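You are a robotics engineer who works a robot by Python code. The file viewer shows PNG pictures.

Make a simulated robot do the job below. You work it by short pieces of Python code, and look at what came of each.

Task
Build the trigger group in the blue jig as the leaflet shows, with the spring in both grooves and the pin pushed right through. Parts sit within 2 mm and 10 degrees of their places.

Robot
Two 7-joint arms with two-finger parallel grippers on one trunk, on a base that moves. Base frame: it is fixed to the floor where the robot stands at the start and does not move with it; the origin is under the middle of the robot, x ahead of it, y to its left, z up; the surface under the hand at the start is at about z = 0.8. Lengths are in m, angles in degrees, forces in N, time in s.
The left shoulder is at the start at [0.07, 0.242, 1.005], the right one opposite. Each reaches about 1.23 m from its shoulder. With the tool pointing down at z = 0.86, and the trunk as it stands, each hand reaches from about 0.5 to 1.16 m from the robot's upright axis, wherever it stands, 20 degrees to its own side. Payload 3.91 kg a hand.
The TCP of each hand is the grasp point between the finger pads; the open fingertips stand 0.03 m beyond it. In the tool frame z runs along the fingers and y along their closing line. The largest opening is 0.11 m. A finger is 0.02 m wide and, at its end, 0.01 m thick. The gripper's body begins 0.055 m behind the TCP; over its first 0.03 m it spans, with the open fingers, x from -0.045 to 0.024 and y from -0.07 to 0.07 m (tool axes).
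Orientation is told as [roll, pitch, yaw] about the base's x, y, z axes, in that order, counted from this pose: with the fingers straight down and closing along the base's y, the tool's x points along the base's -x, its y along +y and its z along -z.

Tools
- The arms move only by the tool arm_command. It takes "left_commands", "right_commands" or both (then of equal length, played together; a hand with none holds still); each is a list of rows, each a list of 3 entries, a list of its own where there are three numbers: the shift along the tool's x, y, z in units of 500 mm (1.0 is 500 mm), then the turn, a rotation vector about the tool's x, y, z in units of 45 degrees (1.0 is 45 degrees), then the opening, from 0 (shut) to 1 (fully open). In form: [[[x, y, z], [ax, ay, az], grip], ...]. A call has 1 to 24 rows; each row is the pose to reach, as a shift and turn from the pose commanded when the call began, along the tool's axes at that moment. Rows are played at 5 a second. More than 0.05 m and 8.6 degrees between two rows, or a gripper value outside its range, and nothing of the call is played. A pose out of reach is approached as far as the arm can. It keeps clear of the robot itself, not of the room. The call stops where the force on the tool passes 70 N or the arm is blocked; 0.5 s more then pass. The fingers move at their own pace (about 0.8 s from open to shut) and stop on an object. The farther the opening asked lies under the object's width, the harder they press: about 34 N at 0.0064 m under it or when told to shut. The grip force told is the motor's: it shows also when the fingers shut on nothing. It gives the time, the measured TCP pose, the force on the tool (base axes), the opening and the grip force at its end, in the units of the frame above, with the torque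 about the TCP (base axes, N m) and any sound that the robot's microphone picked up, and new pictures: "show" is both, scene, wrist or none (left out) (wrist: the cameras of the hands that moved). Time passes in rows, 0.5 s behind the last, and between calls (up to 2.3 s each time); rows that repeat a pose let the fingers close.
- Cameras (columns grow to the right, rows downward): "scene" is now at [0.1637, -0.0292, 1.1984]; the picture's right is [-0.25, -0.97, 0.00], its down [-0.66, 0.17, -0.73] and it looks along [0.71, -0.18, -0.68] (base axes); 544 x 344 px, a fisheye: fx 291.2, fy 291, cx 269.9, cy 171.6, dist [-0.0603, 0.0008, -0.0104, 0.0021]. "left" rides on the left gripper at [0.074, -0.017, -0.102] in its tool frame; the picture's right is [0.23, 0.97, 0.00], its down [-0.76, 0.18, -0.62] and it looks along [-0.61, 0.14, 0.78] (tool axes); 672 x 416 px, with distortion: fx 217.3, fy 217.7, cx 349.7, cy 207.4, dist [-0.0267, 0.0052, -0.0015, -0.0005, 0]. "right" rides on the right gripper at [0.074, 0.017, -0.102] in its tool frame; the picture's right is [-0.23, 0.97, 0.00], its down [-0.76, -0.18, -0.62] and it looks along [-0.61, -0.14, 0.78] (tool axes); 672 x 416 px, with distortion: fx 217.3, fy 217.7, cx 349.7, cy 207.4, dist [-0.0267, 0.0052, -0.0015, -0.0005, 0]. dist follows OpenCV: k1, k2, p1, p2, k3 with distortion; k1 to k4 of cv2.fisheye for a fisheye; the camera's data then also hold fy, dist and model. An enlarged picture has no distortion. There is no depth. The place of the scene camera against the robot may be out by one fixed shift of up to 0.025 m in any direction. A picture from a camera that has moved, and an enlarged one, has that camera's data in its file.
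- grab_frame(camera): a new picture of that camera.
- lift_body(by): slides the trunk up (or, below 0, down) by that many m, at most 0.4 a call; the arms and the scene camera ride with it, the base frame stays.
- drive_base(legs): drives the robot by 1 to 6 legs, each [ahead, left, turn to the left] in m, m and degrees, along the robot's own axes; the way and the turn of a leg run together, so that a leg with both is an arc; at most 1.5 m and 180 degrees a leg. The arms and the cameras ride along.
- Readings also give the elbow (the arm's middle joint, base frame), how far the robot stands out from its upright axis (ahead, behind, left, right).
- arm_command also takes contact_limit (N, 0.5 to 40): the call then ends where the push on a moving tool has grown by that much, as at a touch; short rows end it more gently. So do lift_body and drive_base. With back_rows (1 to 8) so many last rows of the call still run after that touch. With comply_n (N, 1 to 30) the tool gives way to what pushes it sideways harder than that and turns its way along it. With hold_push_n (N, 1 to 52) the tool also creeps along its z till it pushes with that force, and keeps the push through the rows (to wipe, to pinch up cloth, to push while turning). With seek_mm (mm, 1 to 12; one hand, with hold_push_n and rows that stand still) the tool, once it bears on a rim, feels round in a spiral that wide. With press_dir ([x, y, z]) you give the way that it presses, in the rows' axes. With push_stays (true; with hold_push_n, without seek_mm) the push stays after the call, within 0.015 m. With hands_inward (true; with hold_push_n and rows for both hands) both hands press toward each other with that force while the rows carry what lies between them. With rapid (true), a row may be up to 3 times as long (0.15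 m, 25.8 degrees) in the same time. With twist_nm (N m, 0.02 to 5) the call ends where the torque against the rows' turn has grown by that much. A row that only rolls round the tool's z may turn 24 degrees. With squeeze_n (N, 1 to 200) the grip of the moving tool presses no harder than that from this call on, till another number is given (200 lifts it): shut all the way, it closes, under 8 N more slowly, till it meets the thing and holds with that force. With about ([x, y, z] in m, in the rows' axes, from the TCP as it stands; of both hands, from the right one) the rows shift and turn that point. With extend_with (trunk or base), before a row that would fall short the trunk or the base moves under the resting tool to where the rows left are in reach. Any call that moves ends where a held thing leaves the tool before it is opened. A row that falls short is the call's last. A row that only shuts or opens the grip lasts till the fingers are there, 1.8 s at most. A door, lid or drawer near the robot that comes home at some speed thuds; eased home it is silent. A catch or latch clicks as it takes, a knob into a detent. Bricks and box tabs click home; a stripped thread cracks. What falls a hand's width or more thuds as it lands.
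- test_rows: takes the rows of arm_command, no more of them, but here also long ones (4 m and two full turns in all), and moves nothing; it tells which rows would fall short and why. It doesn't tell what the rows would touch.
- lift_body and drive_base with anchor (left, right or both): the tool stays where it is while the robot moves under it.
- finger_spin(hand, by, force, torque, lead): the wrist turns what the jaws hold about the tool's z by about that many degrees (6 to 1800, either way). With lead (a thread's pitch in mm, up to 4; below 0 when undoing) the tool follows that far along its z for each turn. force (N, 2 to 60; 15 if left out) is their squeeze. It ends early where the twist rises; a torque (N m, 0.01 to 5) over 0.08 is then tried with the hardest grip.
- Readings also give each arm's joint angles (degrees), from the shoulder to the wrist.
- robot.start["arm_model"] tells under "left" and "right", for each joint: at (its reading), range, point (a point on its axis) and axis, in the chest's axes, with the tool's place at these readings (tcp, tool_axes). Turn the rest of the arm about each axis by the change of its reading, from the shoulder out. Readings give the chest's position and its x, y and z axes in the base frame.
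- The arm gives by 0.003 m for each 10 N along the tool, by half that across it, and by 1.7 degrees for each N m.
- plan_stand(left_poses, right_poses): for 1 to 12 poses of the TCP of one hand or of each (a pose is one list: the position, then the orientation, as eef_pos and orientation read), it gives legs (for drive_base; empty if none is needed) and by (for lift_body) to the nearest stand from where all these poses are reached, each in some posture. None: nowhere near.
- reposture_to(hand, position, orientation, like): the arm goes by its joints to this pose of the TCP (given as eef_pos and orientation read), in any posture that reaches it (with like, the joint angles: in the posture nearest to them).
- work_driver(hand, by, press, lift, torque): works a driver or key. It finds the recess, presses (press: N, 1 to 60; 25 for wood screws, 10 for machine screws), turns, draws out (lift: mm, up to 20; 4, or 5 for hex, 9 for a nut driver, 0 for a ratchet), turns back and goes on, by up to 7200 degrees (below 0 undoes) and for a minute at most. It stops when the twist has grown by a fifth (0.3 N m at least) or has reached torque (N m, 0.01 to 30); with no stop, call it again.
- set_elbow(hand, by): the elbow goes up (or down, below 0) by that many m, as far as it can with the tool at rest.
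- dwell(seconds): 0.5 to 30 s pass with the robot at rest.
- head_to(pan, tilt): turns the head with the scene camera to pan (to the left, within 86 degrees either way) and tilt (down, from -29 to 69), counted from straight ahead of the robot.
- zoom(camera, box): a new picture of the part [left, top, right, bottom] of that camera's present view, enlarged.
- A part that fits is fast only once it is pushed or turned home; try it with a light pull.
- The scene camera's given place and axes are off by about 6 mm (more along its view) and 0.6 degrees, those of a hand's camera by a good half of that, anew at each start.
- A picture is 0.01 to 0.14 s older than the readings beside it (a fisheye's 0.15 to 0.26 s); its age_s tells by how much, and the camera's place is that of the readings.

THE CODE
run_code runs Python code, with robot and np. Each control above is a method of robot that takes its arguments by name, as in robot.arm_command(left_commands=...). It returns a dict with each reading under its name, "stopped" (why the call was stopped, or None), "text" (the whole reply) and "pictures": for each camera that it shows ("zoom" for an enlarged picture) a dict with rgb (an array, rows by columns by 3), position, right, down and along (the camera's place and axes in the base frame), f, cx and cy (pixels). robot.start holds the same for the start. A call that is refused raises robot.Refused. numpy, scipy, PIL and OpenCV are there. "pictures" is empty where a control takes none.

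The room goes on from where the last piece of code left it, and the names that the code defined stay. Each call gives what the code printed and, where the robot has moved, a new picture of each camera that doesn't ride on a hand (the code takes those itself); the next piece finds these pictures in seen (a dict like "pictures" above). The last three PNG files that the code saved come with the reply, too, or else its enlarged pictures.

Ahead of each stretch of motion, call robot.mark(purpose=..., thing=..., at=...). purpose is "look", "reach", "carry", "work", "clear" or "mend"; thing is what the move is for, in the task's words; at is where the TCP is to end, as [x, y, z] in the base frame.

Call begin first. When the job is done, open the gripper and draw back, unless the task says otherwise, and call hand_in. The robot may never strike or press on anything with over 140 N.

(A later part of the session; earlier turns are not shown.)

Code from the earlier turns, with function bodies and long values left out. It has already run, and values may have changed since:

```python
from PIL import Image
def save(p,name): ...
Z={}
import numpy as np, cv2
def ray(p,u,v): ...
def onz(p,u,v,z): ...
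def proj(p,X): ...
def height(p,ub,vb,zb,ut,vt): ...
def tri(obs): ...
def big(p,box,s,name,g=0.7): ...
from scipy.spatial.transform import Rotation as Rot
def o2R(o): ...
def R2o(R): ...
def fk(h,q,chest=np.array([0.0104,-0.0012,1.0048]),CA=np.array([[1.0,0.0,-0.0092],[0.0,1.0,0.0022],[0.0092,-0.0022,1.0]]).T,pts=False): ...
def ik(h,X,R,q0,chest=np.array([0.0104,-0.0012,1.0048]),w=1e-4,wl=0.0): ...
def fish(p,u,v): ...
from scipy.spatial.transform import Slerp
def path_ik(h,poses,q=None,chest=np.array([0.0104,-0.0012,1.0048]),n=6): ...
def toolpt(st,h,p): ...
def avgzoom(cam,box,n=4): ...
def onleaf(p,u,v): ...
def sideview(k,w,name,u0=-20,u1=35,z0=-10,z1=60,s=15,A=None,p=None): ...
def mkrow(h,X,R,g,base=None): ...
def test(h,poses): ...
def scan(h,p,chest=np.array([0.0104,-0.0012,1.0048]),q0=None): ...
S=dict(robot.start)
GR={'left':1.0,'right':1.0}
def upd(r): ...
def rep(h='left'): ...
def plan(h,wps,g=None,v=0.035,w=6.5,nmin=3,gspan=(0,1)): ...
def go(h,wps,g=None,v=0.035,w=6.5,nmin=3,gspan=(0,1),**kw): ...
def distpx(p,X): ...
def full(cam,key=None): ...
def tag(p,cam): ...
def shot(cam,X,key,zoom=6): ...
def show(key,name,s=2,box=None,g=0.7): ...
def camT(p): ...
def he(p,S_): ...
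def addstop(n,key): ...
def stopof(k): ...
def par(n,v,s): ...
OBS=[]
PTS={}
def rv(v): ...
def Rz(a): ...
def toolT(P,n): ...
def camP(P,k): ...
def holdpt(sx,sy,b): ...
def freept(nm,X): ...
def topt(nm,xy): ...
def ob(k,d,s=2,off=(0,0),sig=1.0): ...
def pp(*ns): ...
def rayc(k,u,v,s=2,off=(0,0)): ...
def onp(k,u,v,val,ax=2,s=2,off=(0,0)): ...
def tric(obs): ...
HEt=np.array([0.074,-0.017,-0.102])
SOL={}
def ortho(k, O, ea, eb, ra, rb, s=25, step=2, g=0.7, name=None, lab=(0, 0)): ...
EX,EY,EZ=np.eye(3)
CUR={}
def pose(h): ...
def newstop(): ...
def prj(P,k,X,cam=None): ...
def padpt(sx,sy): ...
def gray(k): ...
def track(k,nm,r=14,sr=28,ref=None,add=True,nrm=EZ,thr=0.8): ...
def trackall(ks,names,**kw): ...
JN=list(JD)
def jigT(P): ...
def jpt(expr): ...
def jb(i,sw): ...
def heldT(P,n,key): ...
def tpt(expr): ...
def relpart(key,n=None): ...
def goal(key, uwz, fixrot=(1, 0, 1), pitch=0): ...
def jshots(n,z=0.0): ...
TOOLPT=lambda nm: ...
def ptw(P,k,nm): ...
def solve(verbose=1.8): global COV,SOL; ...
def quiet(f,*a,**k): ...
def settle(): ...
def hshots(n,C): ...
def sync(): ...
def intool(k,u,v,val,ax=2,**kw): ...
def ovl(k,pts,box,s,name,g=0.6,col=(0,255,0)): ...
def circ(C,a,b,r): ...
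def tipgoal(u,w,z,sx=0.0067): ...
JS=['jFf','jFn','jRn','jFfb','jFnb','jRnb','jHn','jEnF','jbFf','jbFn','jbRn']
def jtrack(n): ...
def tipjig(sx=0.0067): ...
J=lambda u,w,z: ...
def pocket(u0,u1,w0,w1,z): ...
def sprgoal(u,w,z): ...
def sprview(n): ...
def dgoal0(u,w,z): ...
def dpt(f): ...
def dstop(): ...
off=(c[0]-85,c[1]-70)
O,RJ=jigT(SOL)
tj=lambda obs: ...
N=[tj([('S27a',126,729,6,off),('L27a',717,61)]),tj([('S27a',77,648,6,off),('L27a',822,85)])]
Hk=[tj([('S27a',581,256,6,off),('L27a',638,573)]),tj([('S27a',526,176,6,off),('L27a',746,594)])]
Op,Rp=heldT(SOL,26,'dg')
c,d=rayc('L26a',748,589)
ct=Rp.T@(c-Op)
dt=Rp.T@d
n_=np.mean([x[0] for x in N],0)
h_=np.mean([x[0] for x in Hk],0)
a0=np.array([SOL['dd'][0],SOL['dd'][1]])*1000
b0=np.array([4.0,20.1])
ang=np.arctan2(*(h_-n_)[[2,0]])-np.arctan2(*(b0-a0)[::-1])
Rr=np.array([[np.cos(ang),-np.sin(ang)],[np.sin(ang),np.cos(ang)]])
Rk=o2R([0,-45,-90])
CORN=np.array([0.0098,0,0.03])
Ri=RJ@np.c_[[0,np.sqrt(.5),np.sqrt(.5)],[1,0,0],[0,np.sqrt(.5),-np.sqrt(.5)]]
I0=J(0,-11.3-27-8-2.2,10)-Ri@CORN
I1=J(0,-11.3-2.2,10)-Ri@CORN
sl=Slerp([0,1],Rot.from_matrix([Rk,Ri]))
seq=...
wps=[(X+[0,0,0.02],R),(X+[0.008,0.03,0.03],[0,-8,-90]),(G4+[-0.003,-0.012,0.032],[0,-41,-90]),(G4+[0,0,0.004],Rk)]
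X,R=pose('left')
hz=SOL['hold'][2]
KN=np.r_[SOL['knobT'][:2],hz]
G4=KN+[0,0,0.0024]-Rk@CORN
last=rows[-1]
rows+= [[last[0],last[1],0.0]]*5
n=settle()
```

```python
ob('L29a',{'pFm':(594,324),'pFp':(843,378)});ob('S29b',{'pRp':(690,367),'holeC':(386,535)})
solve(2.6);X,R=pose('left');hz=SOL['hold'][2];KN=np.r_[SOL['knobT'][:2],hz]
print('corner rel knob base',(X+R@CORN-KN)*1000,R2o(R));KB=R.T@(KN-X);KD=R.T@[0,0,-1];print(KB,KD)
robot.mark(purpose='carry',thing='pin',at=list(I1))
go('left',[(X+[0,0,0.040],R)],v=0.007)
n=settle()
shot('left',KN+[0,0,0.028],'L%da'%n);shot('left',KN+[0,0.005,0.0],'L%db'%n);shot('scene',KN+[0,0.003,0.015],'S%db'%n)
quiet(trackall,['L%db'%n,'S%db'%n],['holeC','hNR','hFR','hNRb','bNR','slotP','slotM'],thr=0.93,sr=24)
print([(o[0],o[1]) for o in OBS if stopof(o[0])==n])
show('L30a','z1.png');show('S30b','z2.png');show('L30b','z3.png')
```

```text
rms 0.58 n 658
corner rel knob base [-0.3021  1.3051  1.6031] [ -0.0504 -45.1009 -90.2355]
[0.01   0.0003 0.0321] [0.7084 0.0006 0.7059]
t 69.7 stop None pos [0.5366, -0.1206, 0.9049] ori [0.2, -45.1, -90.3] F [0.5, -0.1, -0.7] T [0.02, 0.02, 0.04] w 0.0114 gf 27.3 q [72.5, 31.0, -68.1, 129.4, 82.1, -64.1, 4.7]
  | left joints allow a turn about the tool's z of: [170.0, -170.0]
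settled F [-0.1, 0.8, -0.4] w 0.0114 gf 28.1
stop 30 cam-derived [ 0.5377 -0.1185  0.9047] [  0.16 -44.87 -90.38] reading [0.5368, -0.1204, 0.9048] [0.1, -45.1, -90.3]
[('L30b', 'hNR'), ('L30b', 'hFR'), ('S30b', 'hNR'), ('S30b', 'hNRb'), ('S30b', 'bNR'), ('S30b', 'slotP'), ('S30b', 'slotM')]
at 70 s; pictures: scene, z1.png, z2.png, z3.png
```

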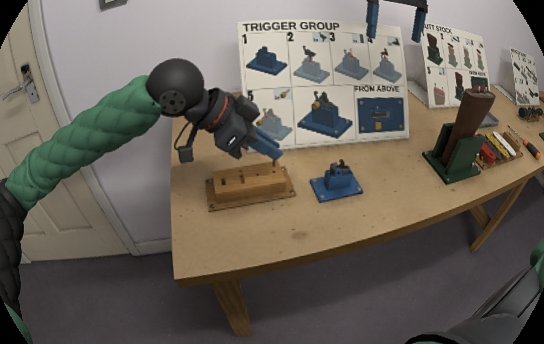

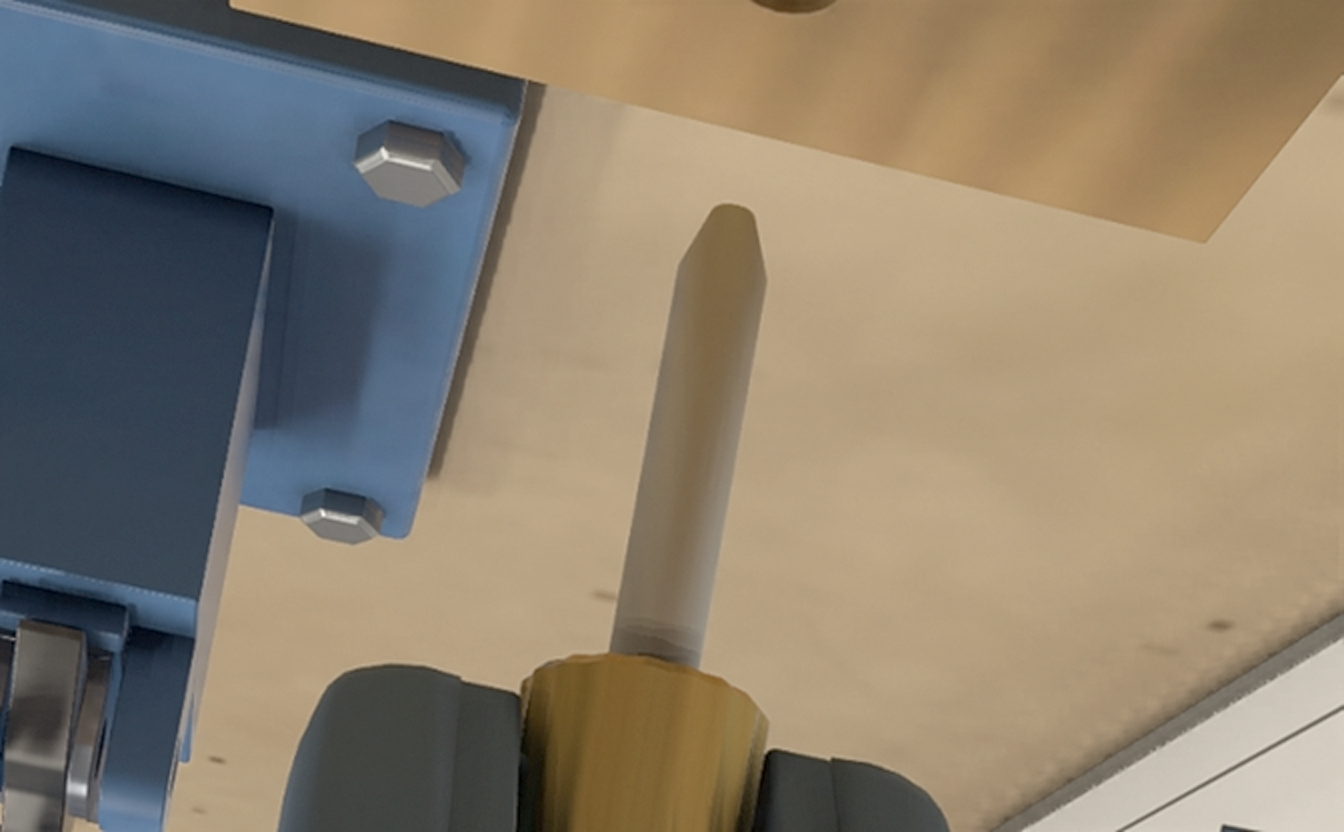

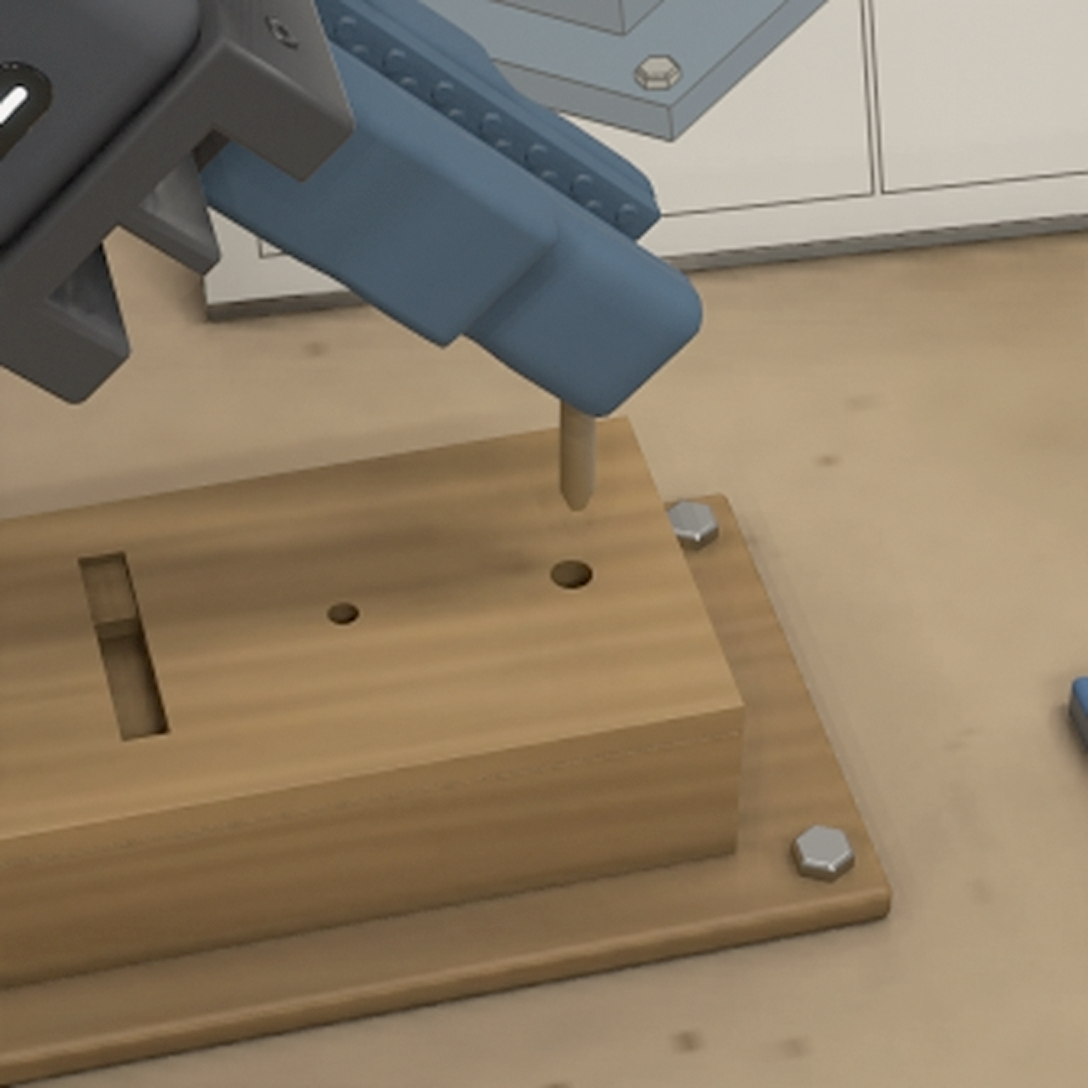

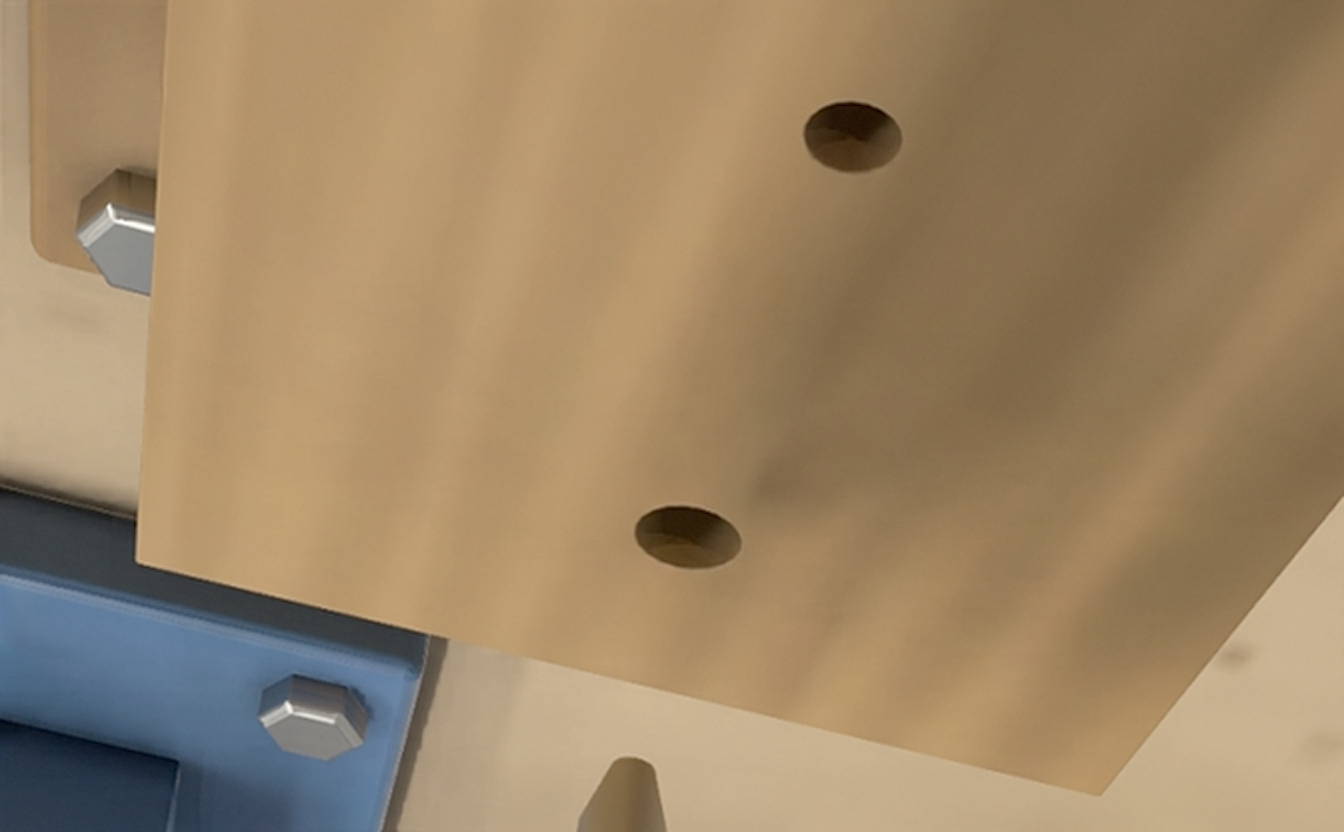

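```python
par('kt',KB+0.027*KD,0.002);sync();PTS['kT']=lambda P,n:toolT(P,n)[0]+toolT(P,n)[1]@P['kt']
ob('L30b',{'holeC':(853,136)});ob('S30b',{'holeC':(343,613),'pRp':(662,215),'hFR':(627,417),'kT':(577,506)})
ob('L30a',{'jFfb':(272,208),'jFnb':(12,146),'jbFf':(409,183),'jbRf':(341,528),'jFf':(197,600),'kT':(734,212),'pFm':(521,694),'pFp':(770,748)})
solve(2.4);pp('kt','jig','het','her');X,R=pose('left')
def plane(k,a,b):
    c,d1=rayc(k,*a);_,d2=rayc(k,*b);m=np.cross(d1,d2);return m/np.linalg.norm(m)
def edges(k,rows,x0,x1):
    g=gray(k);out=[]
    for y in rows:
        p=cv2.GaussianBlur(Z[k]['rgb'].astype(np.float32),(0,0),0.7)[y-1:y+2].mean(0);e=np.linalg.norm(np.gradient(p,axis=0),axis=1)
        xs=[]
        for xc in (x0(y),x1(y)):
            i=int(round(xc))-4+np.argmax(e[int(round(xc))-4:int(round(xc))+5]);xs.append(i+(e[i-1]-e[i+1])/(2*(e[i-1]-2*e[i]+e[i+1])))
        out.append((y,np.mean(xs),xs[1]-xs[0]))
    return np.array(out)
eS=edges('S30b',range(212,243,2),lambda y:280,lambda y:297);eL=edges('L30a',range(150,310,8),lambda y:(678+(y*2-268)*(609-678)/(652-268))/2,lambda y:(767+(y*2-280)*(699-767)/(668-280))/2)
ms=[]
for k,e in(('S30b',eS),('L30a',eL)):
    f=np.polyfit(e[:,0],e[:,1],1);print(k,f,(np.polyval(f,e[:,0])-e[:,1]).std(),e[:,2].mean())
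    ms.append(plane(k,(np.polyval(f,e[0,0]),e[0,0],1),(np.polyval(f,e[-1,0]),e[-1,0],1)))
D=np.cross(*ms);D/=np.linalg.norm(D);D*=np.sign(-D[2]);print('dir world',D,'tool',R.T@D,'vs holder',KD,'tip-base',(SOL['kt']-KB)*1000,np.linalg.norm(SOL['kt']-KB),(SOL['kt']-KB)/np.linalg.norm(SOL['kt']-KB))
```

```text
rms 0.58 n 678
kt [29.15  0.12 50.97] +- [0.16 0.12 0.44]
jig [ 498.75 -243.3   842.97    3.5 ] +- [0.16 0.19 0.29 1.16]
het [ 2.61 -1.3  -1.  ] +- [0.17 0.14 0.33]
her [ 8.72 -2.14 -2.09] +- [0.71 0.8  0.96]
S30b [ -0.0055 289.1411] 0.20331301757475337 17.170603896607645
L30a [ -0.1788 385.215 ] 0.041937286206955054 46.16930634300225
dir world [ 0.0071 -0.0007 -1.    ] tool [0.707  0.0062 0.7072] vs holder [0.7084 0.0006 0.7059] tip-base [19.1327 -0.1923 18.9198] 0.026908348314881907 [ 0.711  -0.0071  0.7031]
at 70 s; pictures: none, as the robot has not moved
```

```python
O,RJ=jigT(SOL);X,R=pose('left')
Ri=RJ@np.c_[[0,np.sqrt(.5),np.sqrt(.5)],[1,0,0],[0,np.sqrt(.5),-np.sqrt(.5)]]
def kgoal(u,w,z,Rr=None):
    Rr=Ri if Rr is None else Rr
    return J(u,w,z)-Rr@SOL['kt'],Rr
sl=Slerp([0,1],Rot.from_matrix([R,Ri]));E=kgoal(0,-17.5,10)[0]
wps=[(np.array([0.478,-0.168,0.925]),sl(0.45).as_matrix()),(E+[-0.008,0.008,0.012],sl(0.92).as_matrix()),(E,Ri)]
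rows,_=plan('left',wps,v=0.016,w=6.7);print(len(rows))
for r_ in rows:
    Xi=X+R@np.array(r_[0])*0.5;Rr=R@rv(np.array(r_[1])*np.radians(45))
    print((RJ.T@(Xi+Rr@SOL['kt']-O)*1000).round(0),(Xi+Rr@HEt).round(3),(Xi+Rr@[-0.01,0,0.03]).round(3))
print(robot.test_rows(left_commands=rows)['text'])
```

```text
22
[-108.   37.    7.] [0.521 0.004 0.929] [ 0.534 -0.149  0.892]
[-108.   35.    9.] [0.52  0.001 0.935] [ 0.53  -0.151  0.893]
[-107.   33.   11.] [ 0.52  -0.003  0.942] [ 0.526 -0.153  0.895]
[-106.   31.   14.] [ 0.519 -0.007  0.949] [ 0.521 -0.155  0.897]
[-104.   28.   16.] [ 0.518 -0.013  0.958] [ 0.516 -0.158  0.898]
[-102.   25.   19.] [ 0.516 -0.02   0.967] [ 0.51  -0.162  0.899]
[-99.  21.  22.] [ 0.513 -0.029  0.977] [ 0.503 -0.166  0.9  ]
[-95.  18.  25.] [ 0.509 -0.041  0.987] [ 0.495 -0.171  0.9  ]
[-90.  14.  28.] [ 0.504 -0.054  0.997] [ 0.487 -0.176  0.899]
[-84.  10.  31.] [ 0.497 -0.07   1.007] [ 0.479 -0.182  0.898]
[-77.   5.  33.] [ 0.488 -0.087  1.015] [ 0.471 -0.189  0.896]
[-68.  -2.  33.] [ 0.476 -0.106  1.019] [ 0.461 -0.196  0.891]
[-59.  -9.  32.] [ 0.462 -0.125  1.021] [ 0.451 -0.204  0.885]
[-49. -16.  29.] [ 0.448 -0.144  1.02 ] [ 0.442 -0.212  0.878]
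[-39. -21.  26.] [ 0.435 -0.162  1.018] [ 0.435 -0.219  0.871]
[-30. -25.  23.] [ 0.425 -0.177  1.014] [ 0.431 -0.225  0.865]
[-23. -27.  20.] [ 0.417 -0.19   1.011] [ 0.428 -0.23   0.859]
[-16. -28.  18.] [ 0.41  -0.2    1.007] [ 0.427 -0.234  0.854]
[-11. -27.  16.] [ 0.406 -0.209  1.004] [ 0.428 -0.237  0.851]
[ -7. -25.  14.] [ 0.405 -0.216  1.   ] [ 0.431 -0.24   0.847]
[ -3. -21.  12.] [ 0.405 -0.221  0.997] [ 0.435 -0.242  0.843]
[ -0. -17.  10.] [ 0.405 -0.227  0.993] [ 0.439 -0.243  0.84 ]
every row is in reach
at 70 s; pictures: scene
```

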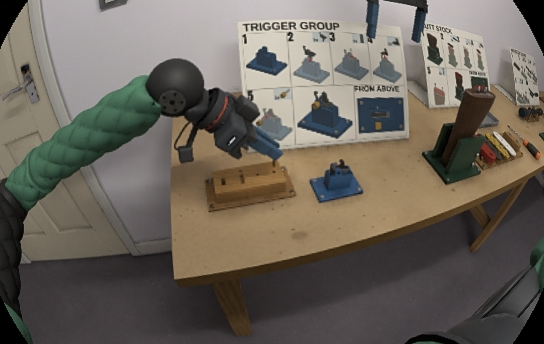

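```python
upd(robot.arm_command(left_commands=rows));rep()
n=settle()
def kshots(n):
    shot('left',J(2,-6,10),'L%da'%n);shot('left',J(-28,-10,-30),'L%dc'%n);shot('left',J(40,-10,-30),'L%dd'%n);shot('scene',J(8,-5,5),'S%da'%n)
kshots(n)
show('L31a','z1.png');show('L31c','z2.png');show('L31d','z3.png')
```

```text
t 75.0 stop None pos [0.4258, -0.2457, 0.867] ori [0.1, 45.1, -179.6] F [-0.6, -0.8, -0.9] T [-0.02, -0.02, -0.05] w 0.0114 gf 27.8 q [112.4, -8.8, -101.2, 127.5, 67.3, -98.2, -42.5]
  | left joints allow a turn about the tool's z of: [130.0, -220.0]
settled F [-0.2, -0.2, -0.7] w 0.0114 gf 27.5
stop 31 cam-derived [ 0.4273 -0.2439  0.8684] [   0.24   45.28 -179.35] reading [0.4256, -0.2458, 0.8671] [0.2, 45.1, -179.6]
at 76 s; pictures: scene, z1.png, z2.png, z3.png
```

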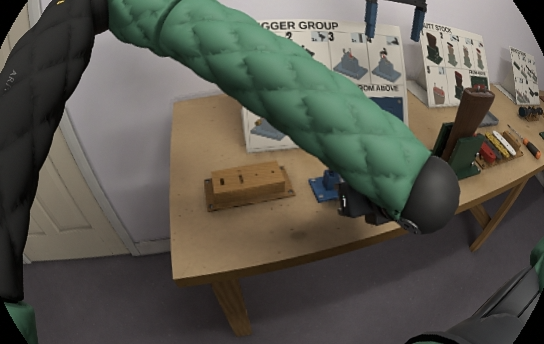

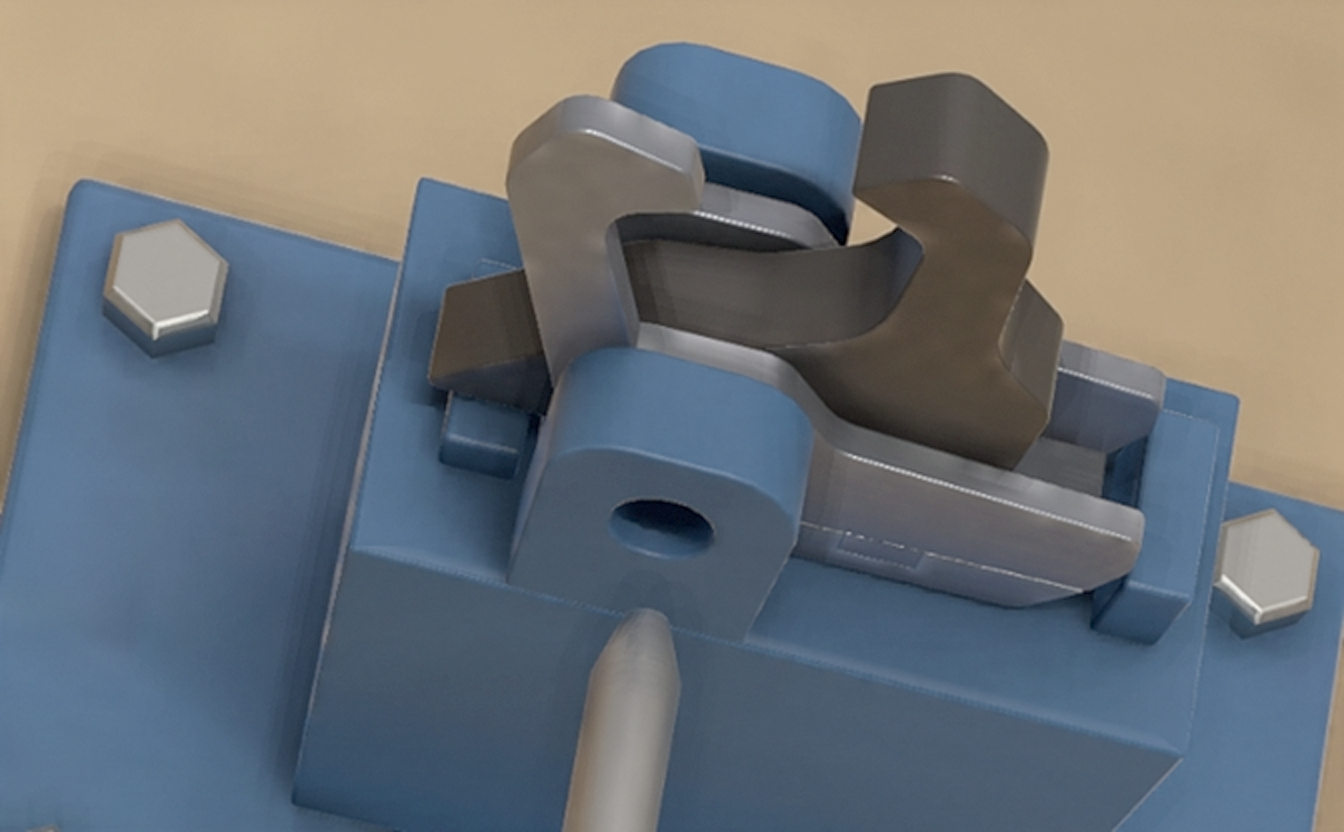

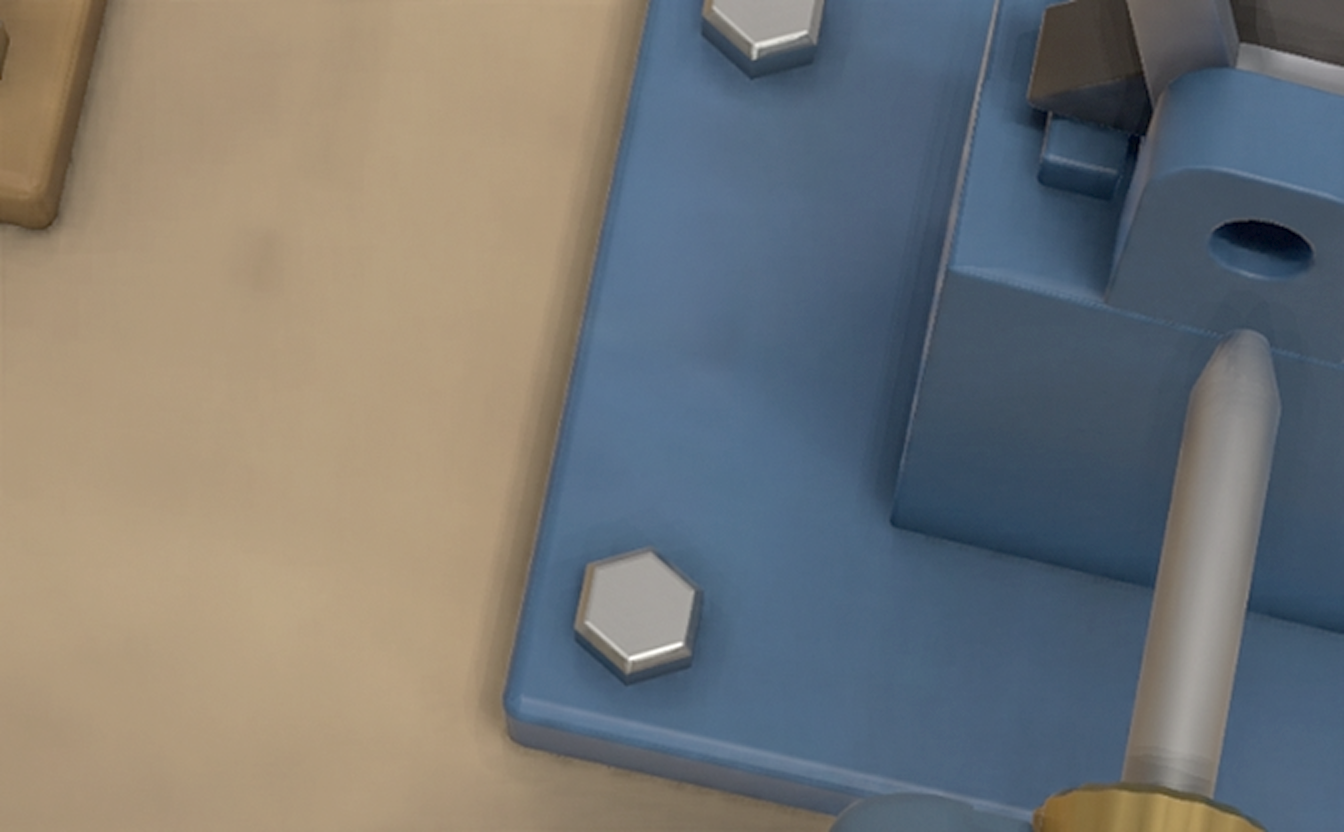

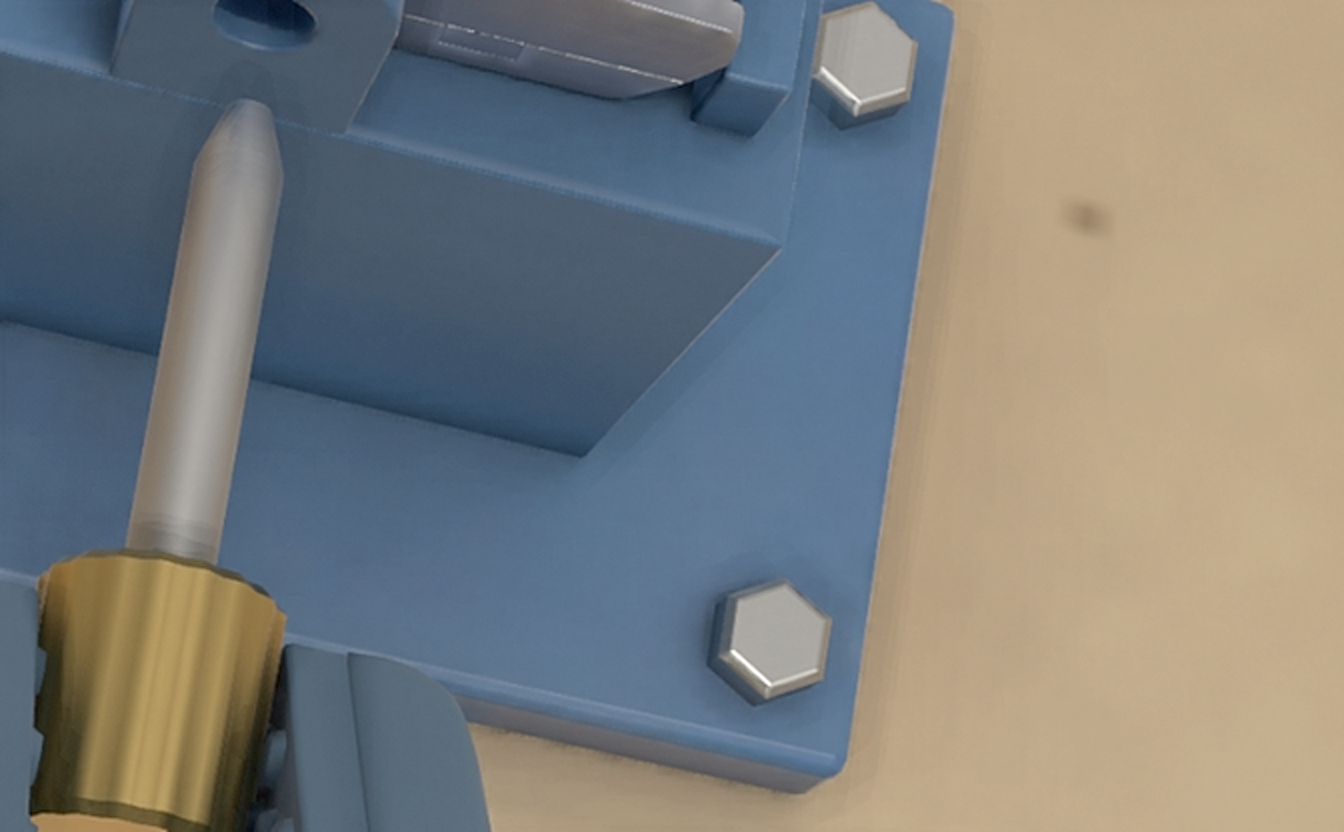

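```python
ob('L31a',{'jHn':(662,528),'jFf':(421,178),'jFn':(351,551),'jRn':(1185,755),'jRf':(1240,396),'jEnF':(508,584),'jEnR':(744,643),'jbFf':(166,272),'jbRf':(1269,558),'jFnb':(293,804),'jr0nb':(1091,628),'jr1n':(1188,597),'kT':(649,615)})
ob('L31c',{'jbFn':(640,604)});ob('L31d',{'jbRn':(777,634),'jRnb':(585,458)})
solve(2.0);pp('kt','t31');print({k:float(v) for k,v in zip(JN,(SOL['jd']*1000).round(2))})
KDt=np.array([0.708,0,0.706]);KDt/=np.linalg.norm(KDt)
def kinfo():
    O,RJ=jigT(SOL);X,R=pose('left');print('tip in jig',(RJ.T@(X+R@SOL['kt']-O)*1000).round(2),'dir deg',np.degrees(RJ.T@R@KDt)[[0,2]].round(2))
kinfo();O,RJ=jigT(SOL)
Image.fromarray(np.hstack([ortho('L31a',O+RJ@[0,w,0],RJ[:,0],EZ,(-9,9),(-2,18),s=36,step=1) for w in (-SOL['jd'][2],)])).save('z1.png')
ortho('L31a',O+RJ@[0,-0.0056,0],RJ[:,0],EZ,(-14,32),(-2,34),s=24,step=2,name='z2.png');
```

```text
rms 0.6 n 694
   L1e jFfb [-2.1 -0.8]
   L6a js0n [-0.4 -2. ]
   L18a pFp [ 2.2 -0.7]
   L22a jFf [0.2 2.1]
   L23a jFf [-0.1  2.2]
   L27a jFf [0.5 2.2]
   S28a jFfb [0.  2.1]
   L31a jFn [-0.2 -2.3]
kt [29.16  0.16 50.92] +- [0.15 0.09 0.44]
t31 [-1.02  0.01 -0.74  4.25  3.07  1.35] +- [0.26 0.2  0.27 1.4  1.51 1.23]
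{'u0': -15.82, 'u1': 33.4, 'bw': 11.2, 'H': 35.46, 'eu': 6.71, 'hh': 10.15, 'ew': 5.86, 'et': 15.6, 'f0': -11.55, 'f1': -7.45, 'fw': 5.37, 'fh': 2.7, 'r0': 26.83, 'r1': 30.35, 'rw': 5.31, 'rh': 5.79, 's0': -1.93, 's1': 15.74, 'sw': 3.74}
tip in jig [  0.09 -15.86   9.27] dir deg [-0.41  0.19]
at 76 s; pictures: z1.png, z2.png
```

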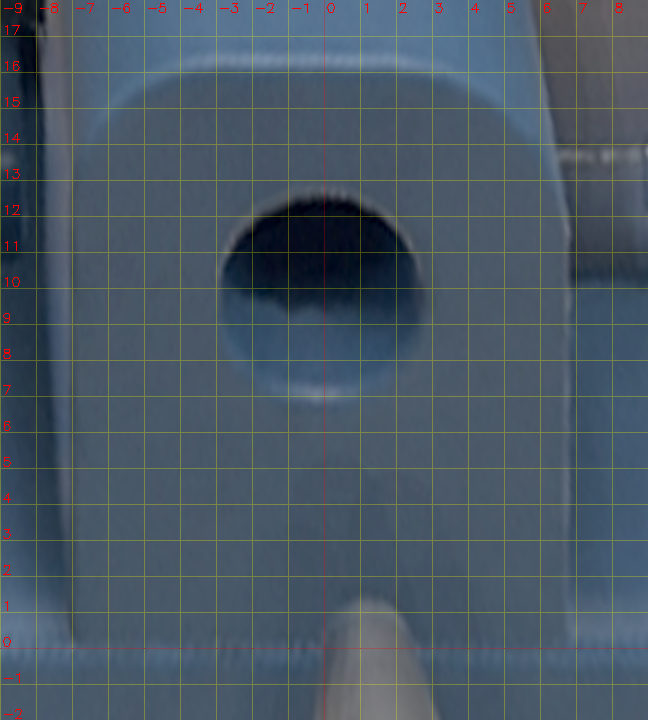

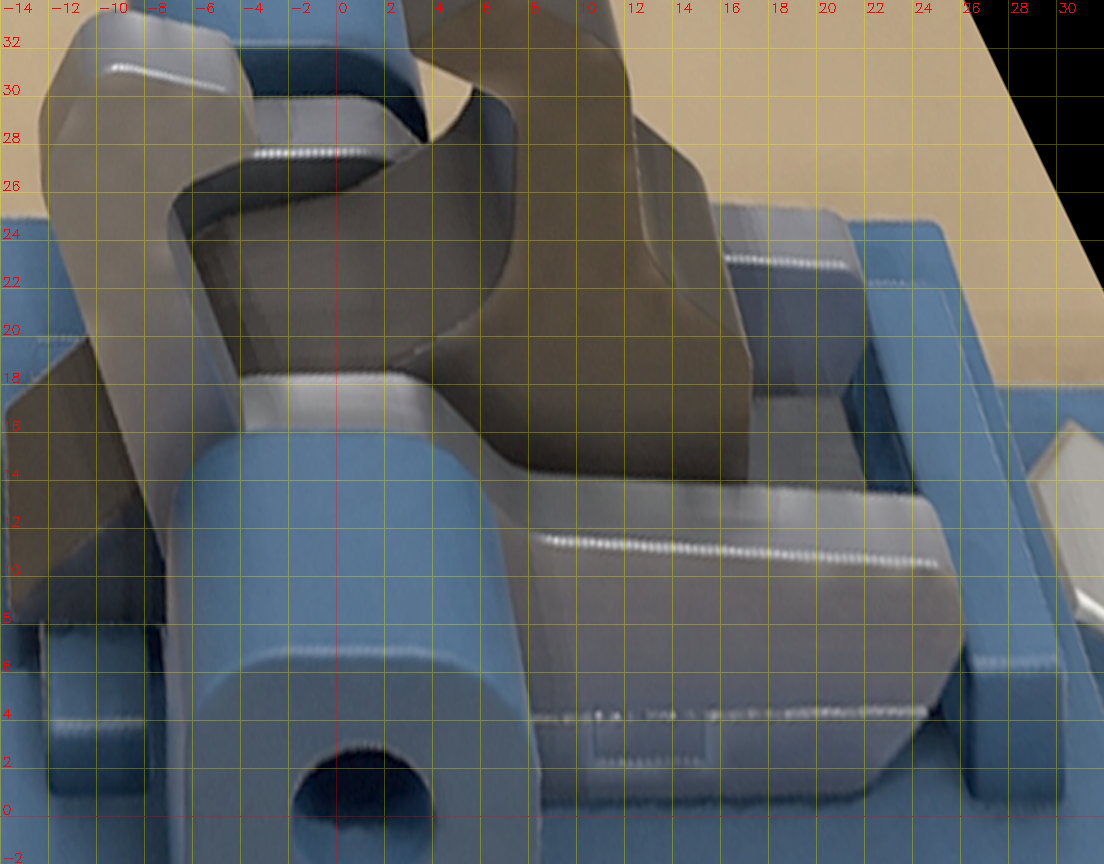

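```python
robot.mark(purpose='work',thing='pin',at=list(kgoal(0,15.7,9.8)[0]))
X,R=pose('left');Rr=Ri
go('left',[kgoal(0,-13,9.7,Rr),kgoal(0,-6.5,9.7,Rr)],v=0.002,contact_limit=4)
def kstop():
    n=settle();kshots(n)
    quiet(trackall,['L%da'%n,'L%dc'%n,'L%dd'%n],['jFf','jFn','jRn','jRf','jEnF','jEnR','jbFf','jbRf','jr0nb','jbFn','jbRn','jRnb'],thr=0.95,sr=20)
    print([(o[0],o[1]) for o in OBS if stopof(o[0])==n]);solve(2.6);kinfo();show('L%da'%n,'z1.png');return n
n=kstop()
```

```text
t 77.0 stop None pos [0.4339, -0.2436, 0.8691] ori [0.1, 45.0, 180.1] F [0.7, 1.1, -0.7] T [-0.02, 0.0, 0.01] w 0.0114 gf 28.2 q [112.4, -8.0, -101.4, 127.2, 66.8, -97.4, -43.9]
  | left joints allow a turn about the tool's z of: [130.0, -220.0]
settled F [0.7, 0.4, 0.5] w 0.0114 gf 28.1
stop 32 cam-derived [ 0.4344 -0.2439  0.8673] [   0.19   45.28 -179.94] reading [0.4339, -0.2436, 0.869] [0.1, 45.0, 180.1]
[('L32a', 'jFf'), ('L32a', 'jRf'), ('L32a', 'jr0nb'), ('L32c', 'jFn'), ('L32d', 'jr0nb'), ('L32d', 'jRnb')]
rms 0.6 n 700
tip in jig [-0.04 -7.04  9.63] dir deg [0.25 0.39]
at 78 s; pictures: scene, z1.png
```

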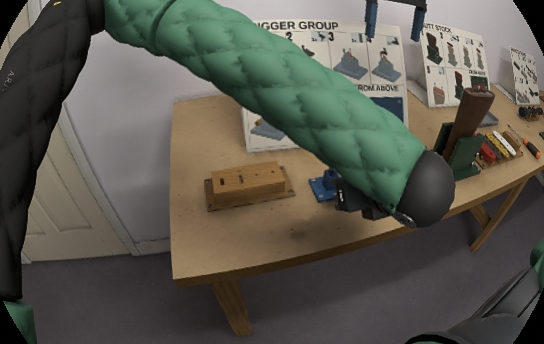

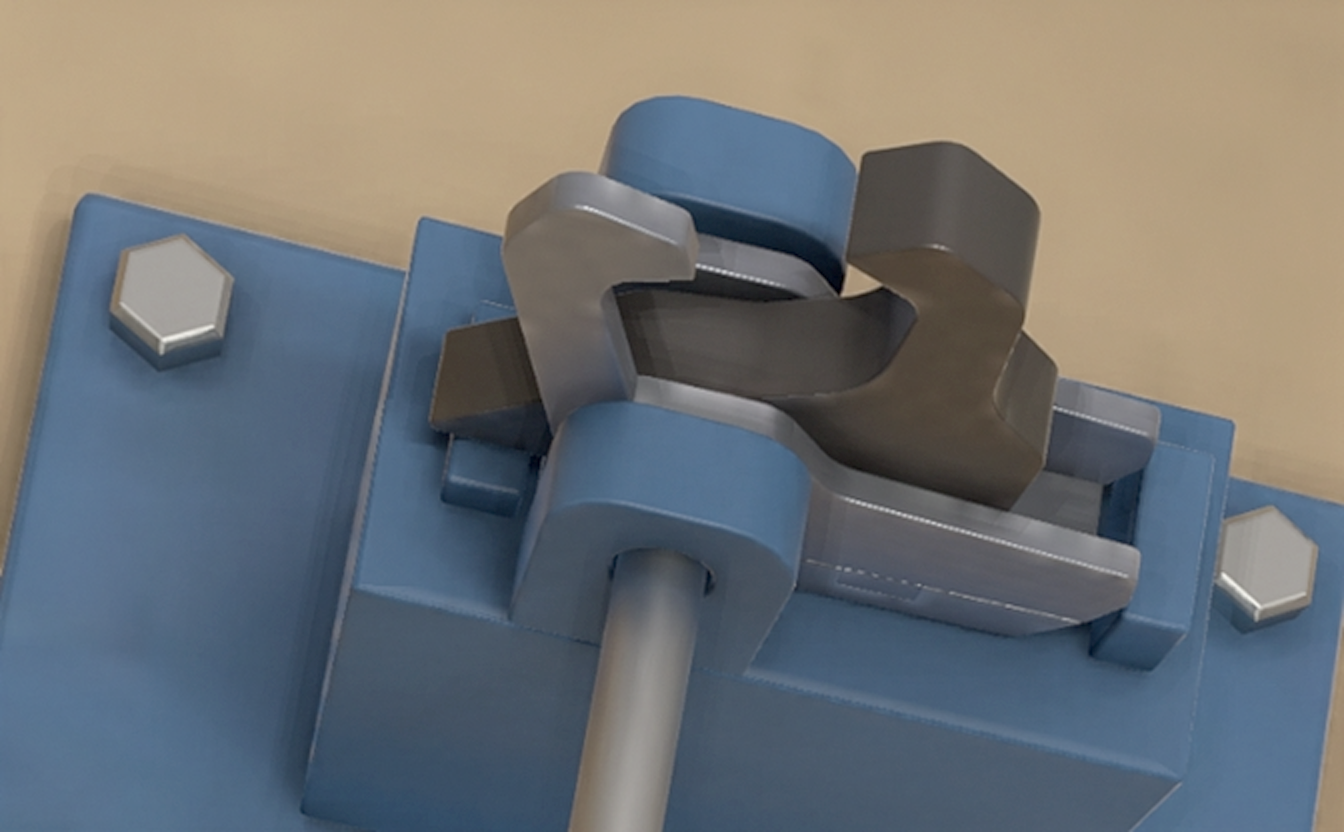

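```python
X,R=pose('left')
go('left',[kgoal(0.05,16.3,9.75,R)],v=0.0016,contact_limit=6)
n=kstop()
```

```text
t 81.1 stop None pos [0.4579, -0.243, 0.8699] ori [0.1, 45.0, 180.0] F [-2.0, -0.5, -1.9] T [-0.01, 0.04, 0.01] w 0.0114 gf 28.3 q [112.3, -6.5, -102.3, 125.9, 65.7, -95.8, -46.2]
  | left joints allow a turn about the tool's z of: [130.0, -230.0]
settled F [-2.6, 0.1, -0.4] w 0.0114 gf 27.9
stop 33 cam-derived [ 0.4584 -0.2431  0.8687] [   0.27   45.1  -179.75] reading [0.4579, -0.243, 0.8699] [0.1, 45.0, 180.0]
[('L33a', 'jr0nb'), ('L33d', 'jr0nb')]
rms 0.6 n 702
tip in jig [-0.13 15.51 10.08] dir deg [0.1  0.17]
at 82 s; pictures: scene, z1.png
```

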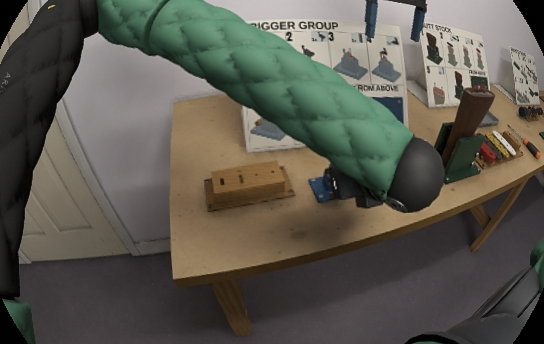

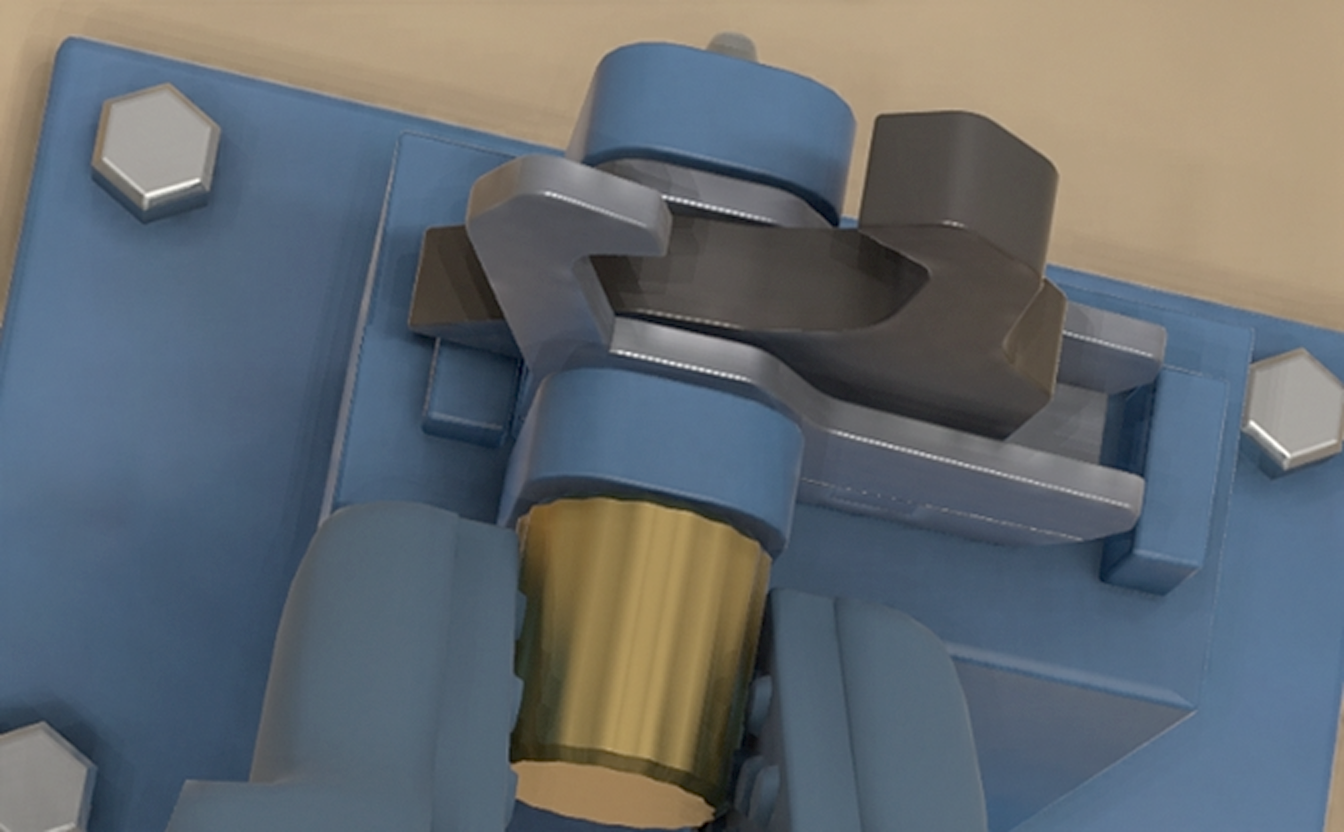

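```python
ob('L33a',{'jFf':(400,131),'jRn':(1197,710),'jRf':(1254,329),'jbFf':(156,140),'jbRf':(1296,403),'jr1n':(1203,568),'kT':(733,37)})
solve(2.6);kinfo();O,RJ=jigT(SOL);X,R=pose('left');print('knob face w',RJ.T@(X+R@KB-O)*1000,'ear face',-SOL['jd'][2]*1000)
robot.mark(purpose='clear',thing='pin',at=list(X+[-0.02,0,0.06]))
upd(robot.arm_command(left_commands=[[[0,0,0],[0,0,0],0.25]]));GR['left']=0.25;rep()
n=kstop()
```

```text
rms 0.61 n 709
tip in jig [ 0.01 15.76  9.63] dir deg [0.02 0.11]
knob face w [  0.2033 -11.1495   9.3917] ear face -11.20750594048641
t 82.2 stop None pos [0.4581, -0.2436, 0.8687] ori [0.0, 45.0, 179.9] F [0.1, 0.2, -0.2] T [-0.02, 0.03, 0.0] w 0.0276 gf 0.1 q [112.2, -6.4, -102.4, 125.8, 65.7, -95.7, -46.4]
  | left joints allow a turn about the tool's z of: [130.0, -230.0]
settled F [0.3, -0.2, -0.7] w 0.0276 gf 0.0
stop 34 cam-derived [ 0.4602 -0.2437  0.8683] [   0.01   45.16 -179.99] reading [0.4578, -0.2437, 0.8688] [0.1, 45.0, 179.9]
[('L34a', 'jFf'), ('L34a', 'jRf'), ('L34a', 'jr0nb'), ('L34d', 'jr0nb')]
rms 0.6 n 713
tip in jig [ 0.37 17.47  7.81] dir deg [0.12 0.21]
at 83 s; pictures: scene, z1.png
```

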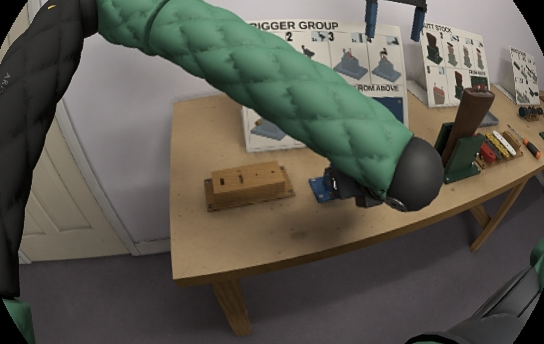

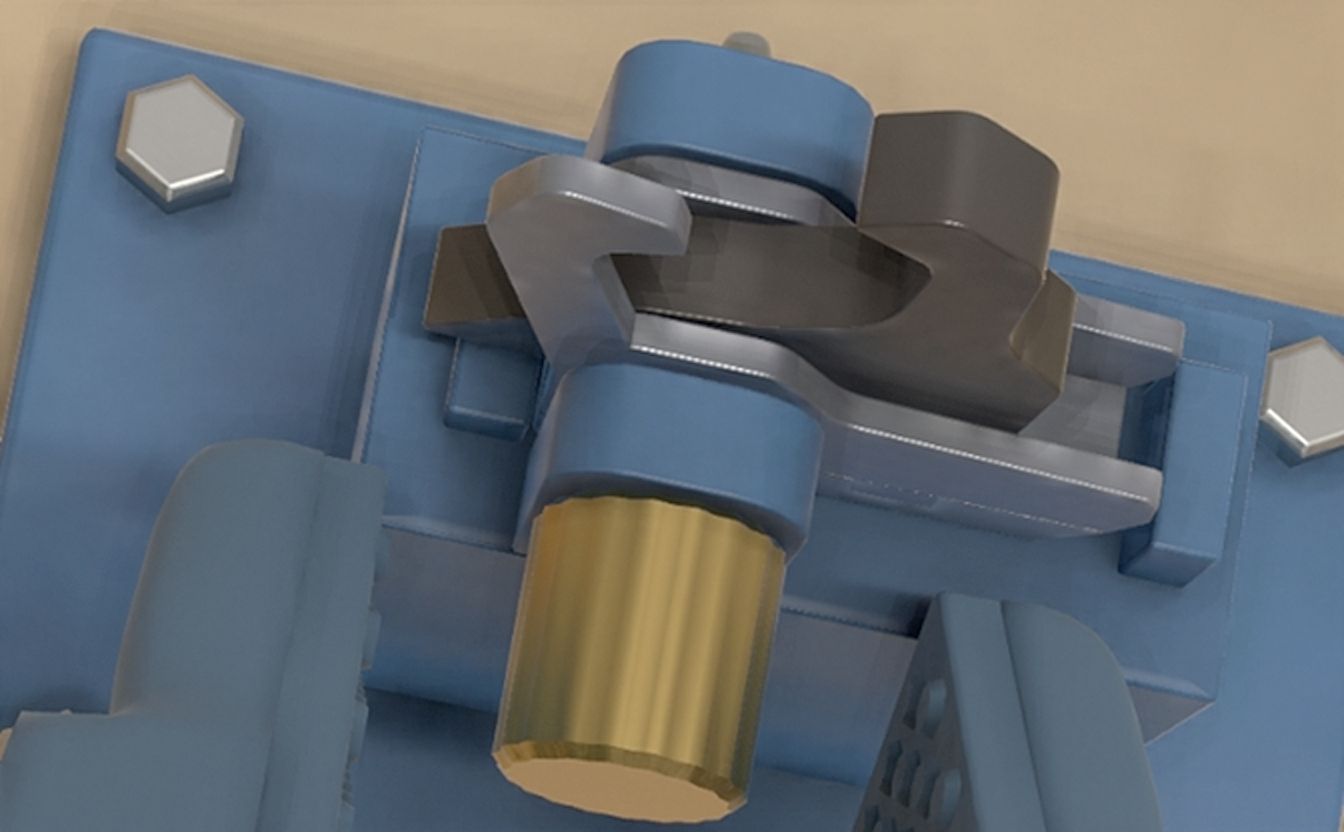

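```python
X,R=np.array(S['left_eef_pos']),o2R(S['left_orientation']);CUR['t']=None
Eend=np.array([0.485,-0.335,0.965])
wps=[(X+[-0.012,0,0.02],R),(np.array([0.452,-0.268,0.935]),None),(Eend,None)]
rows,_=plan('left',wps,g=0.6,v=0.016,gspan=(0.4,1));print(robot.test_rows(left_commands=rows)['text'])
robot.mark(purpose='clear',thing='pin',at=list(Eend))
go('left',wps,g=0.6,v=0.016,gspan=(0.4,1))
upd(robot.dwell(seconds=2));n=newstop()
shot('left',J(8,-3,8),'L%da'%n);shot('scene',J(6,-5,8),'S%da'%n)
show('L35a','z1.png');show('S35a','z2.png',4,[140,130,420,390])
```

```text
every row is in reach
t 85.7 stop None pos [0.486, -0.3344, 0.9647] ori [-0.2, 44.9, -180.0] F [-0.3, -0.2, 0.5] T [-0.01, 0.02, -0.02] w 0.0657 gf 0.0 q [116.7, -10.4, -94.6, 112.4, 72.6, -95.9, -57.1]
  | left joints allow a turn about the tool's z of: [110.0, -240.0]
stop 35 cam-derived [ 0.487  -0.3345  0.9653] [  -0.18   45.04 -179.85] reading [0.4858, -0.3344, 0.9646] [-0.2, 44.9, -180.0]
at 88 s; pictures: scene, z1.png, z2.png
```

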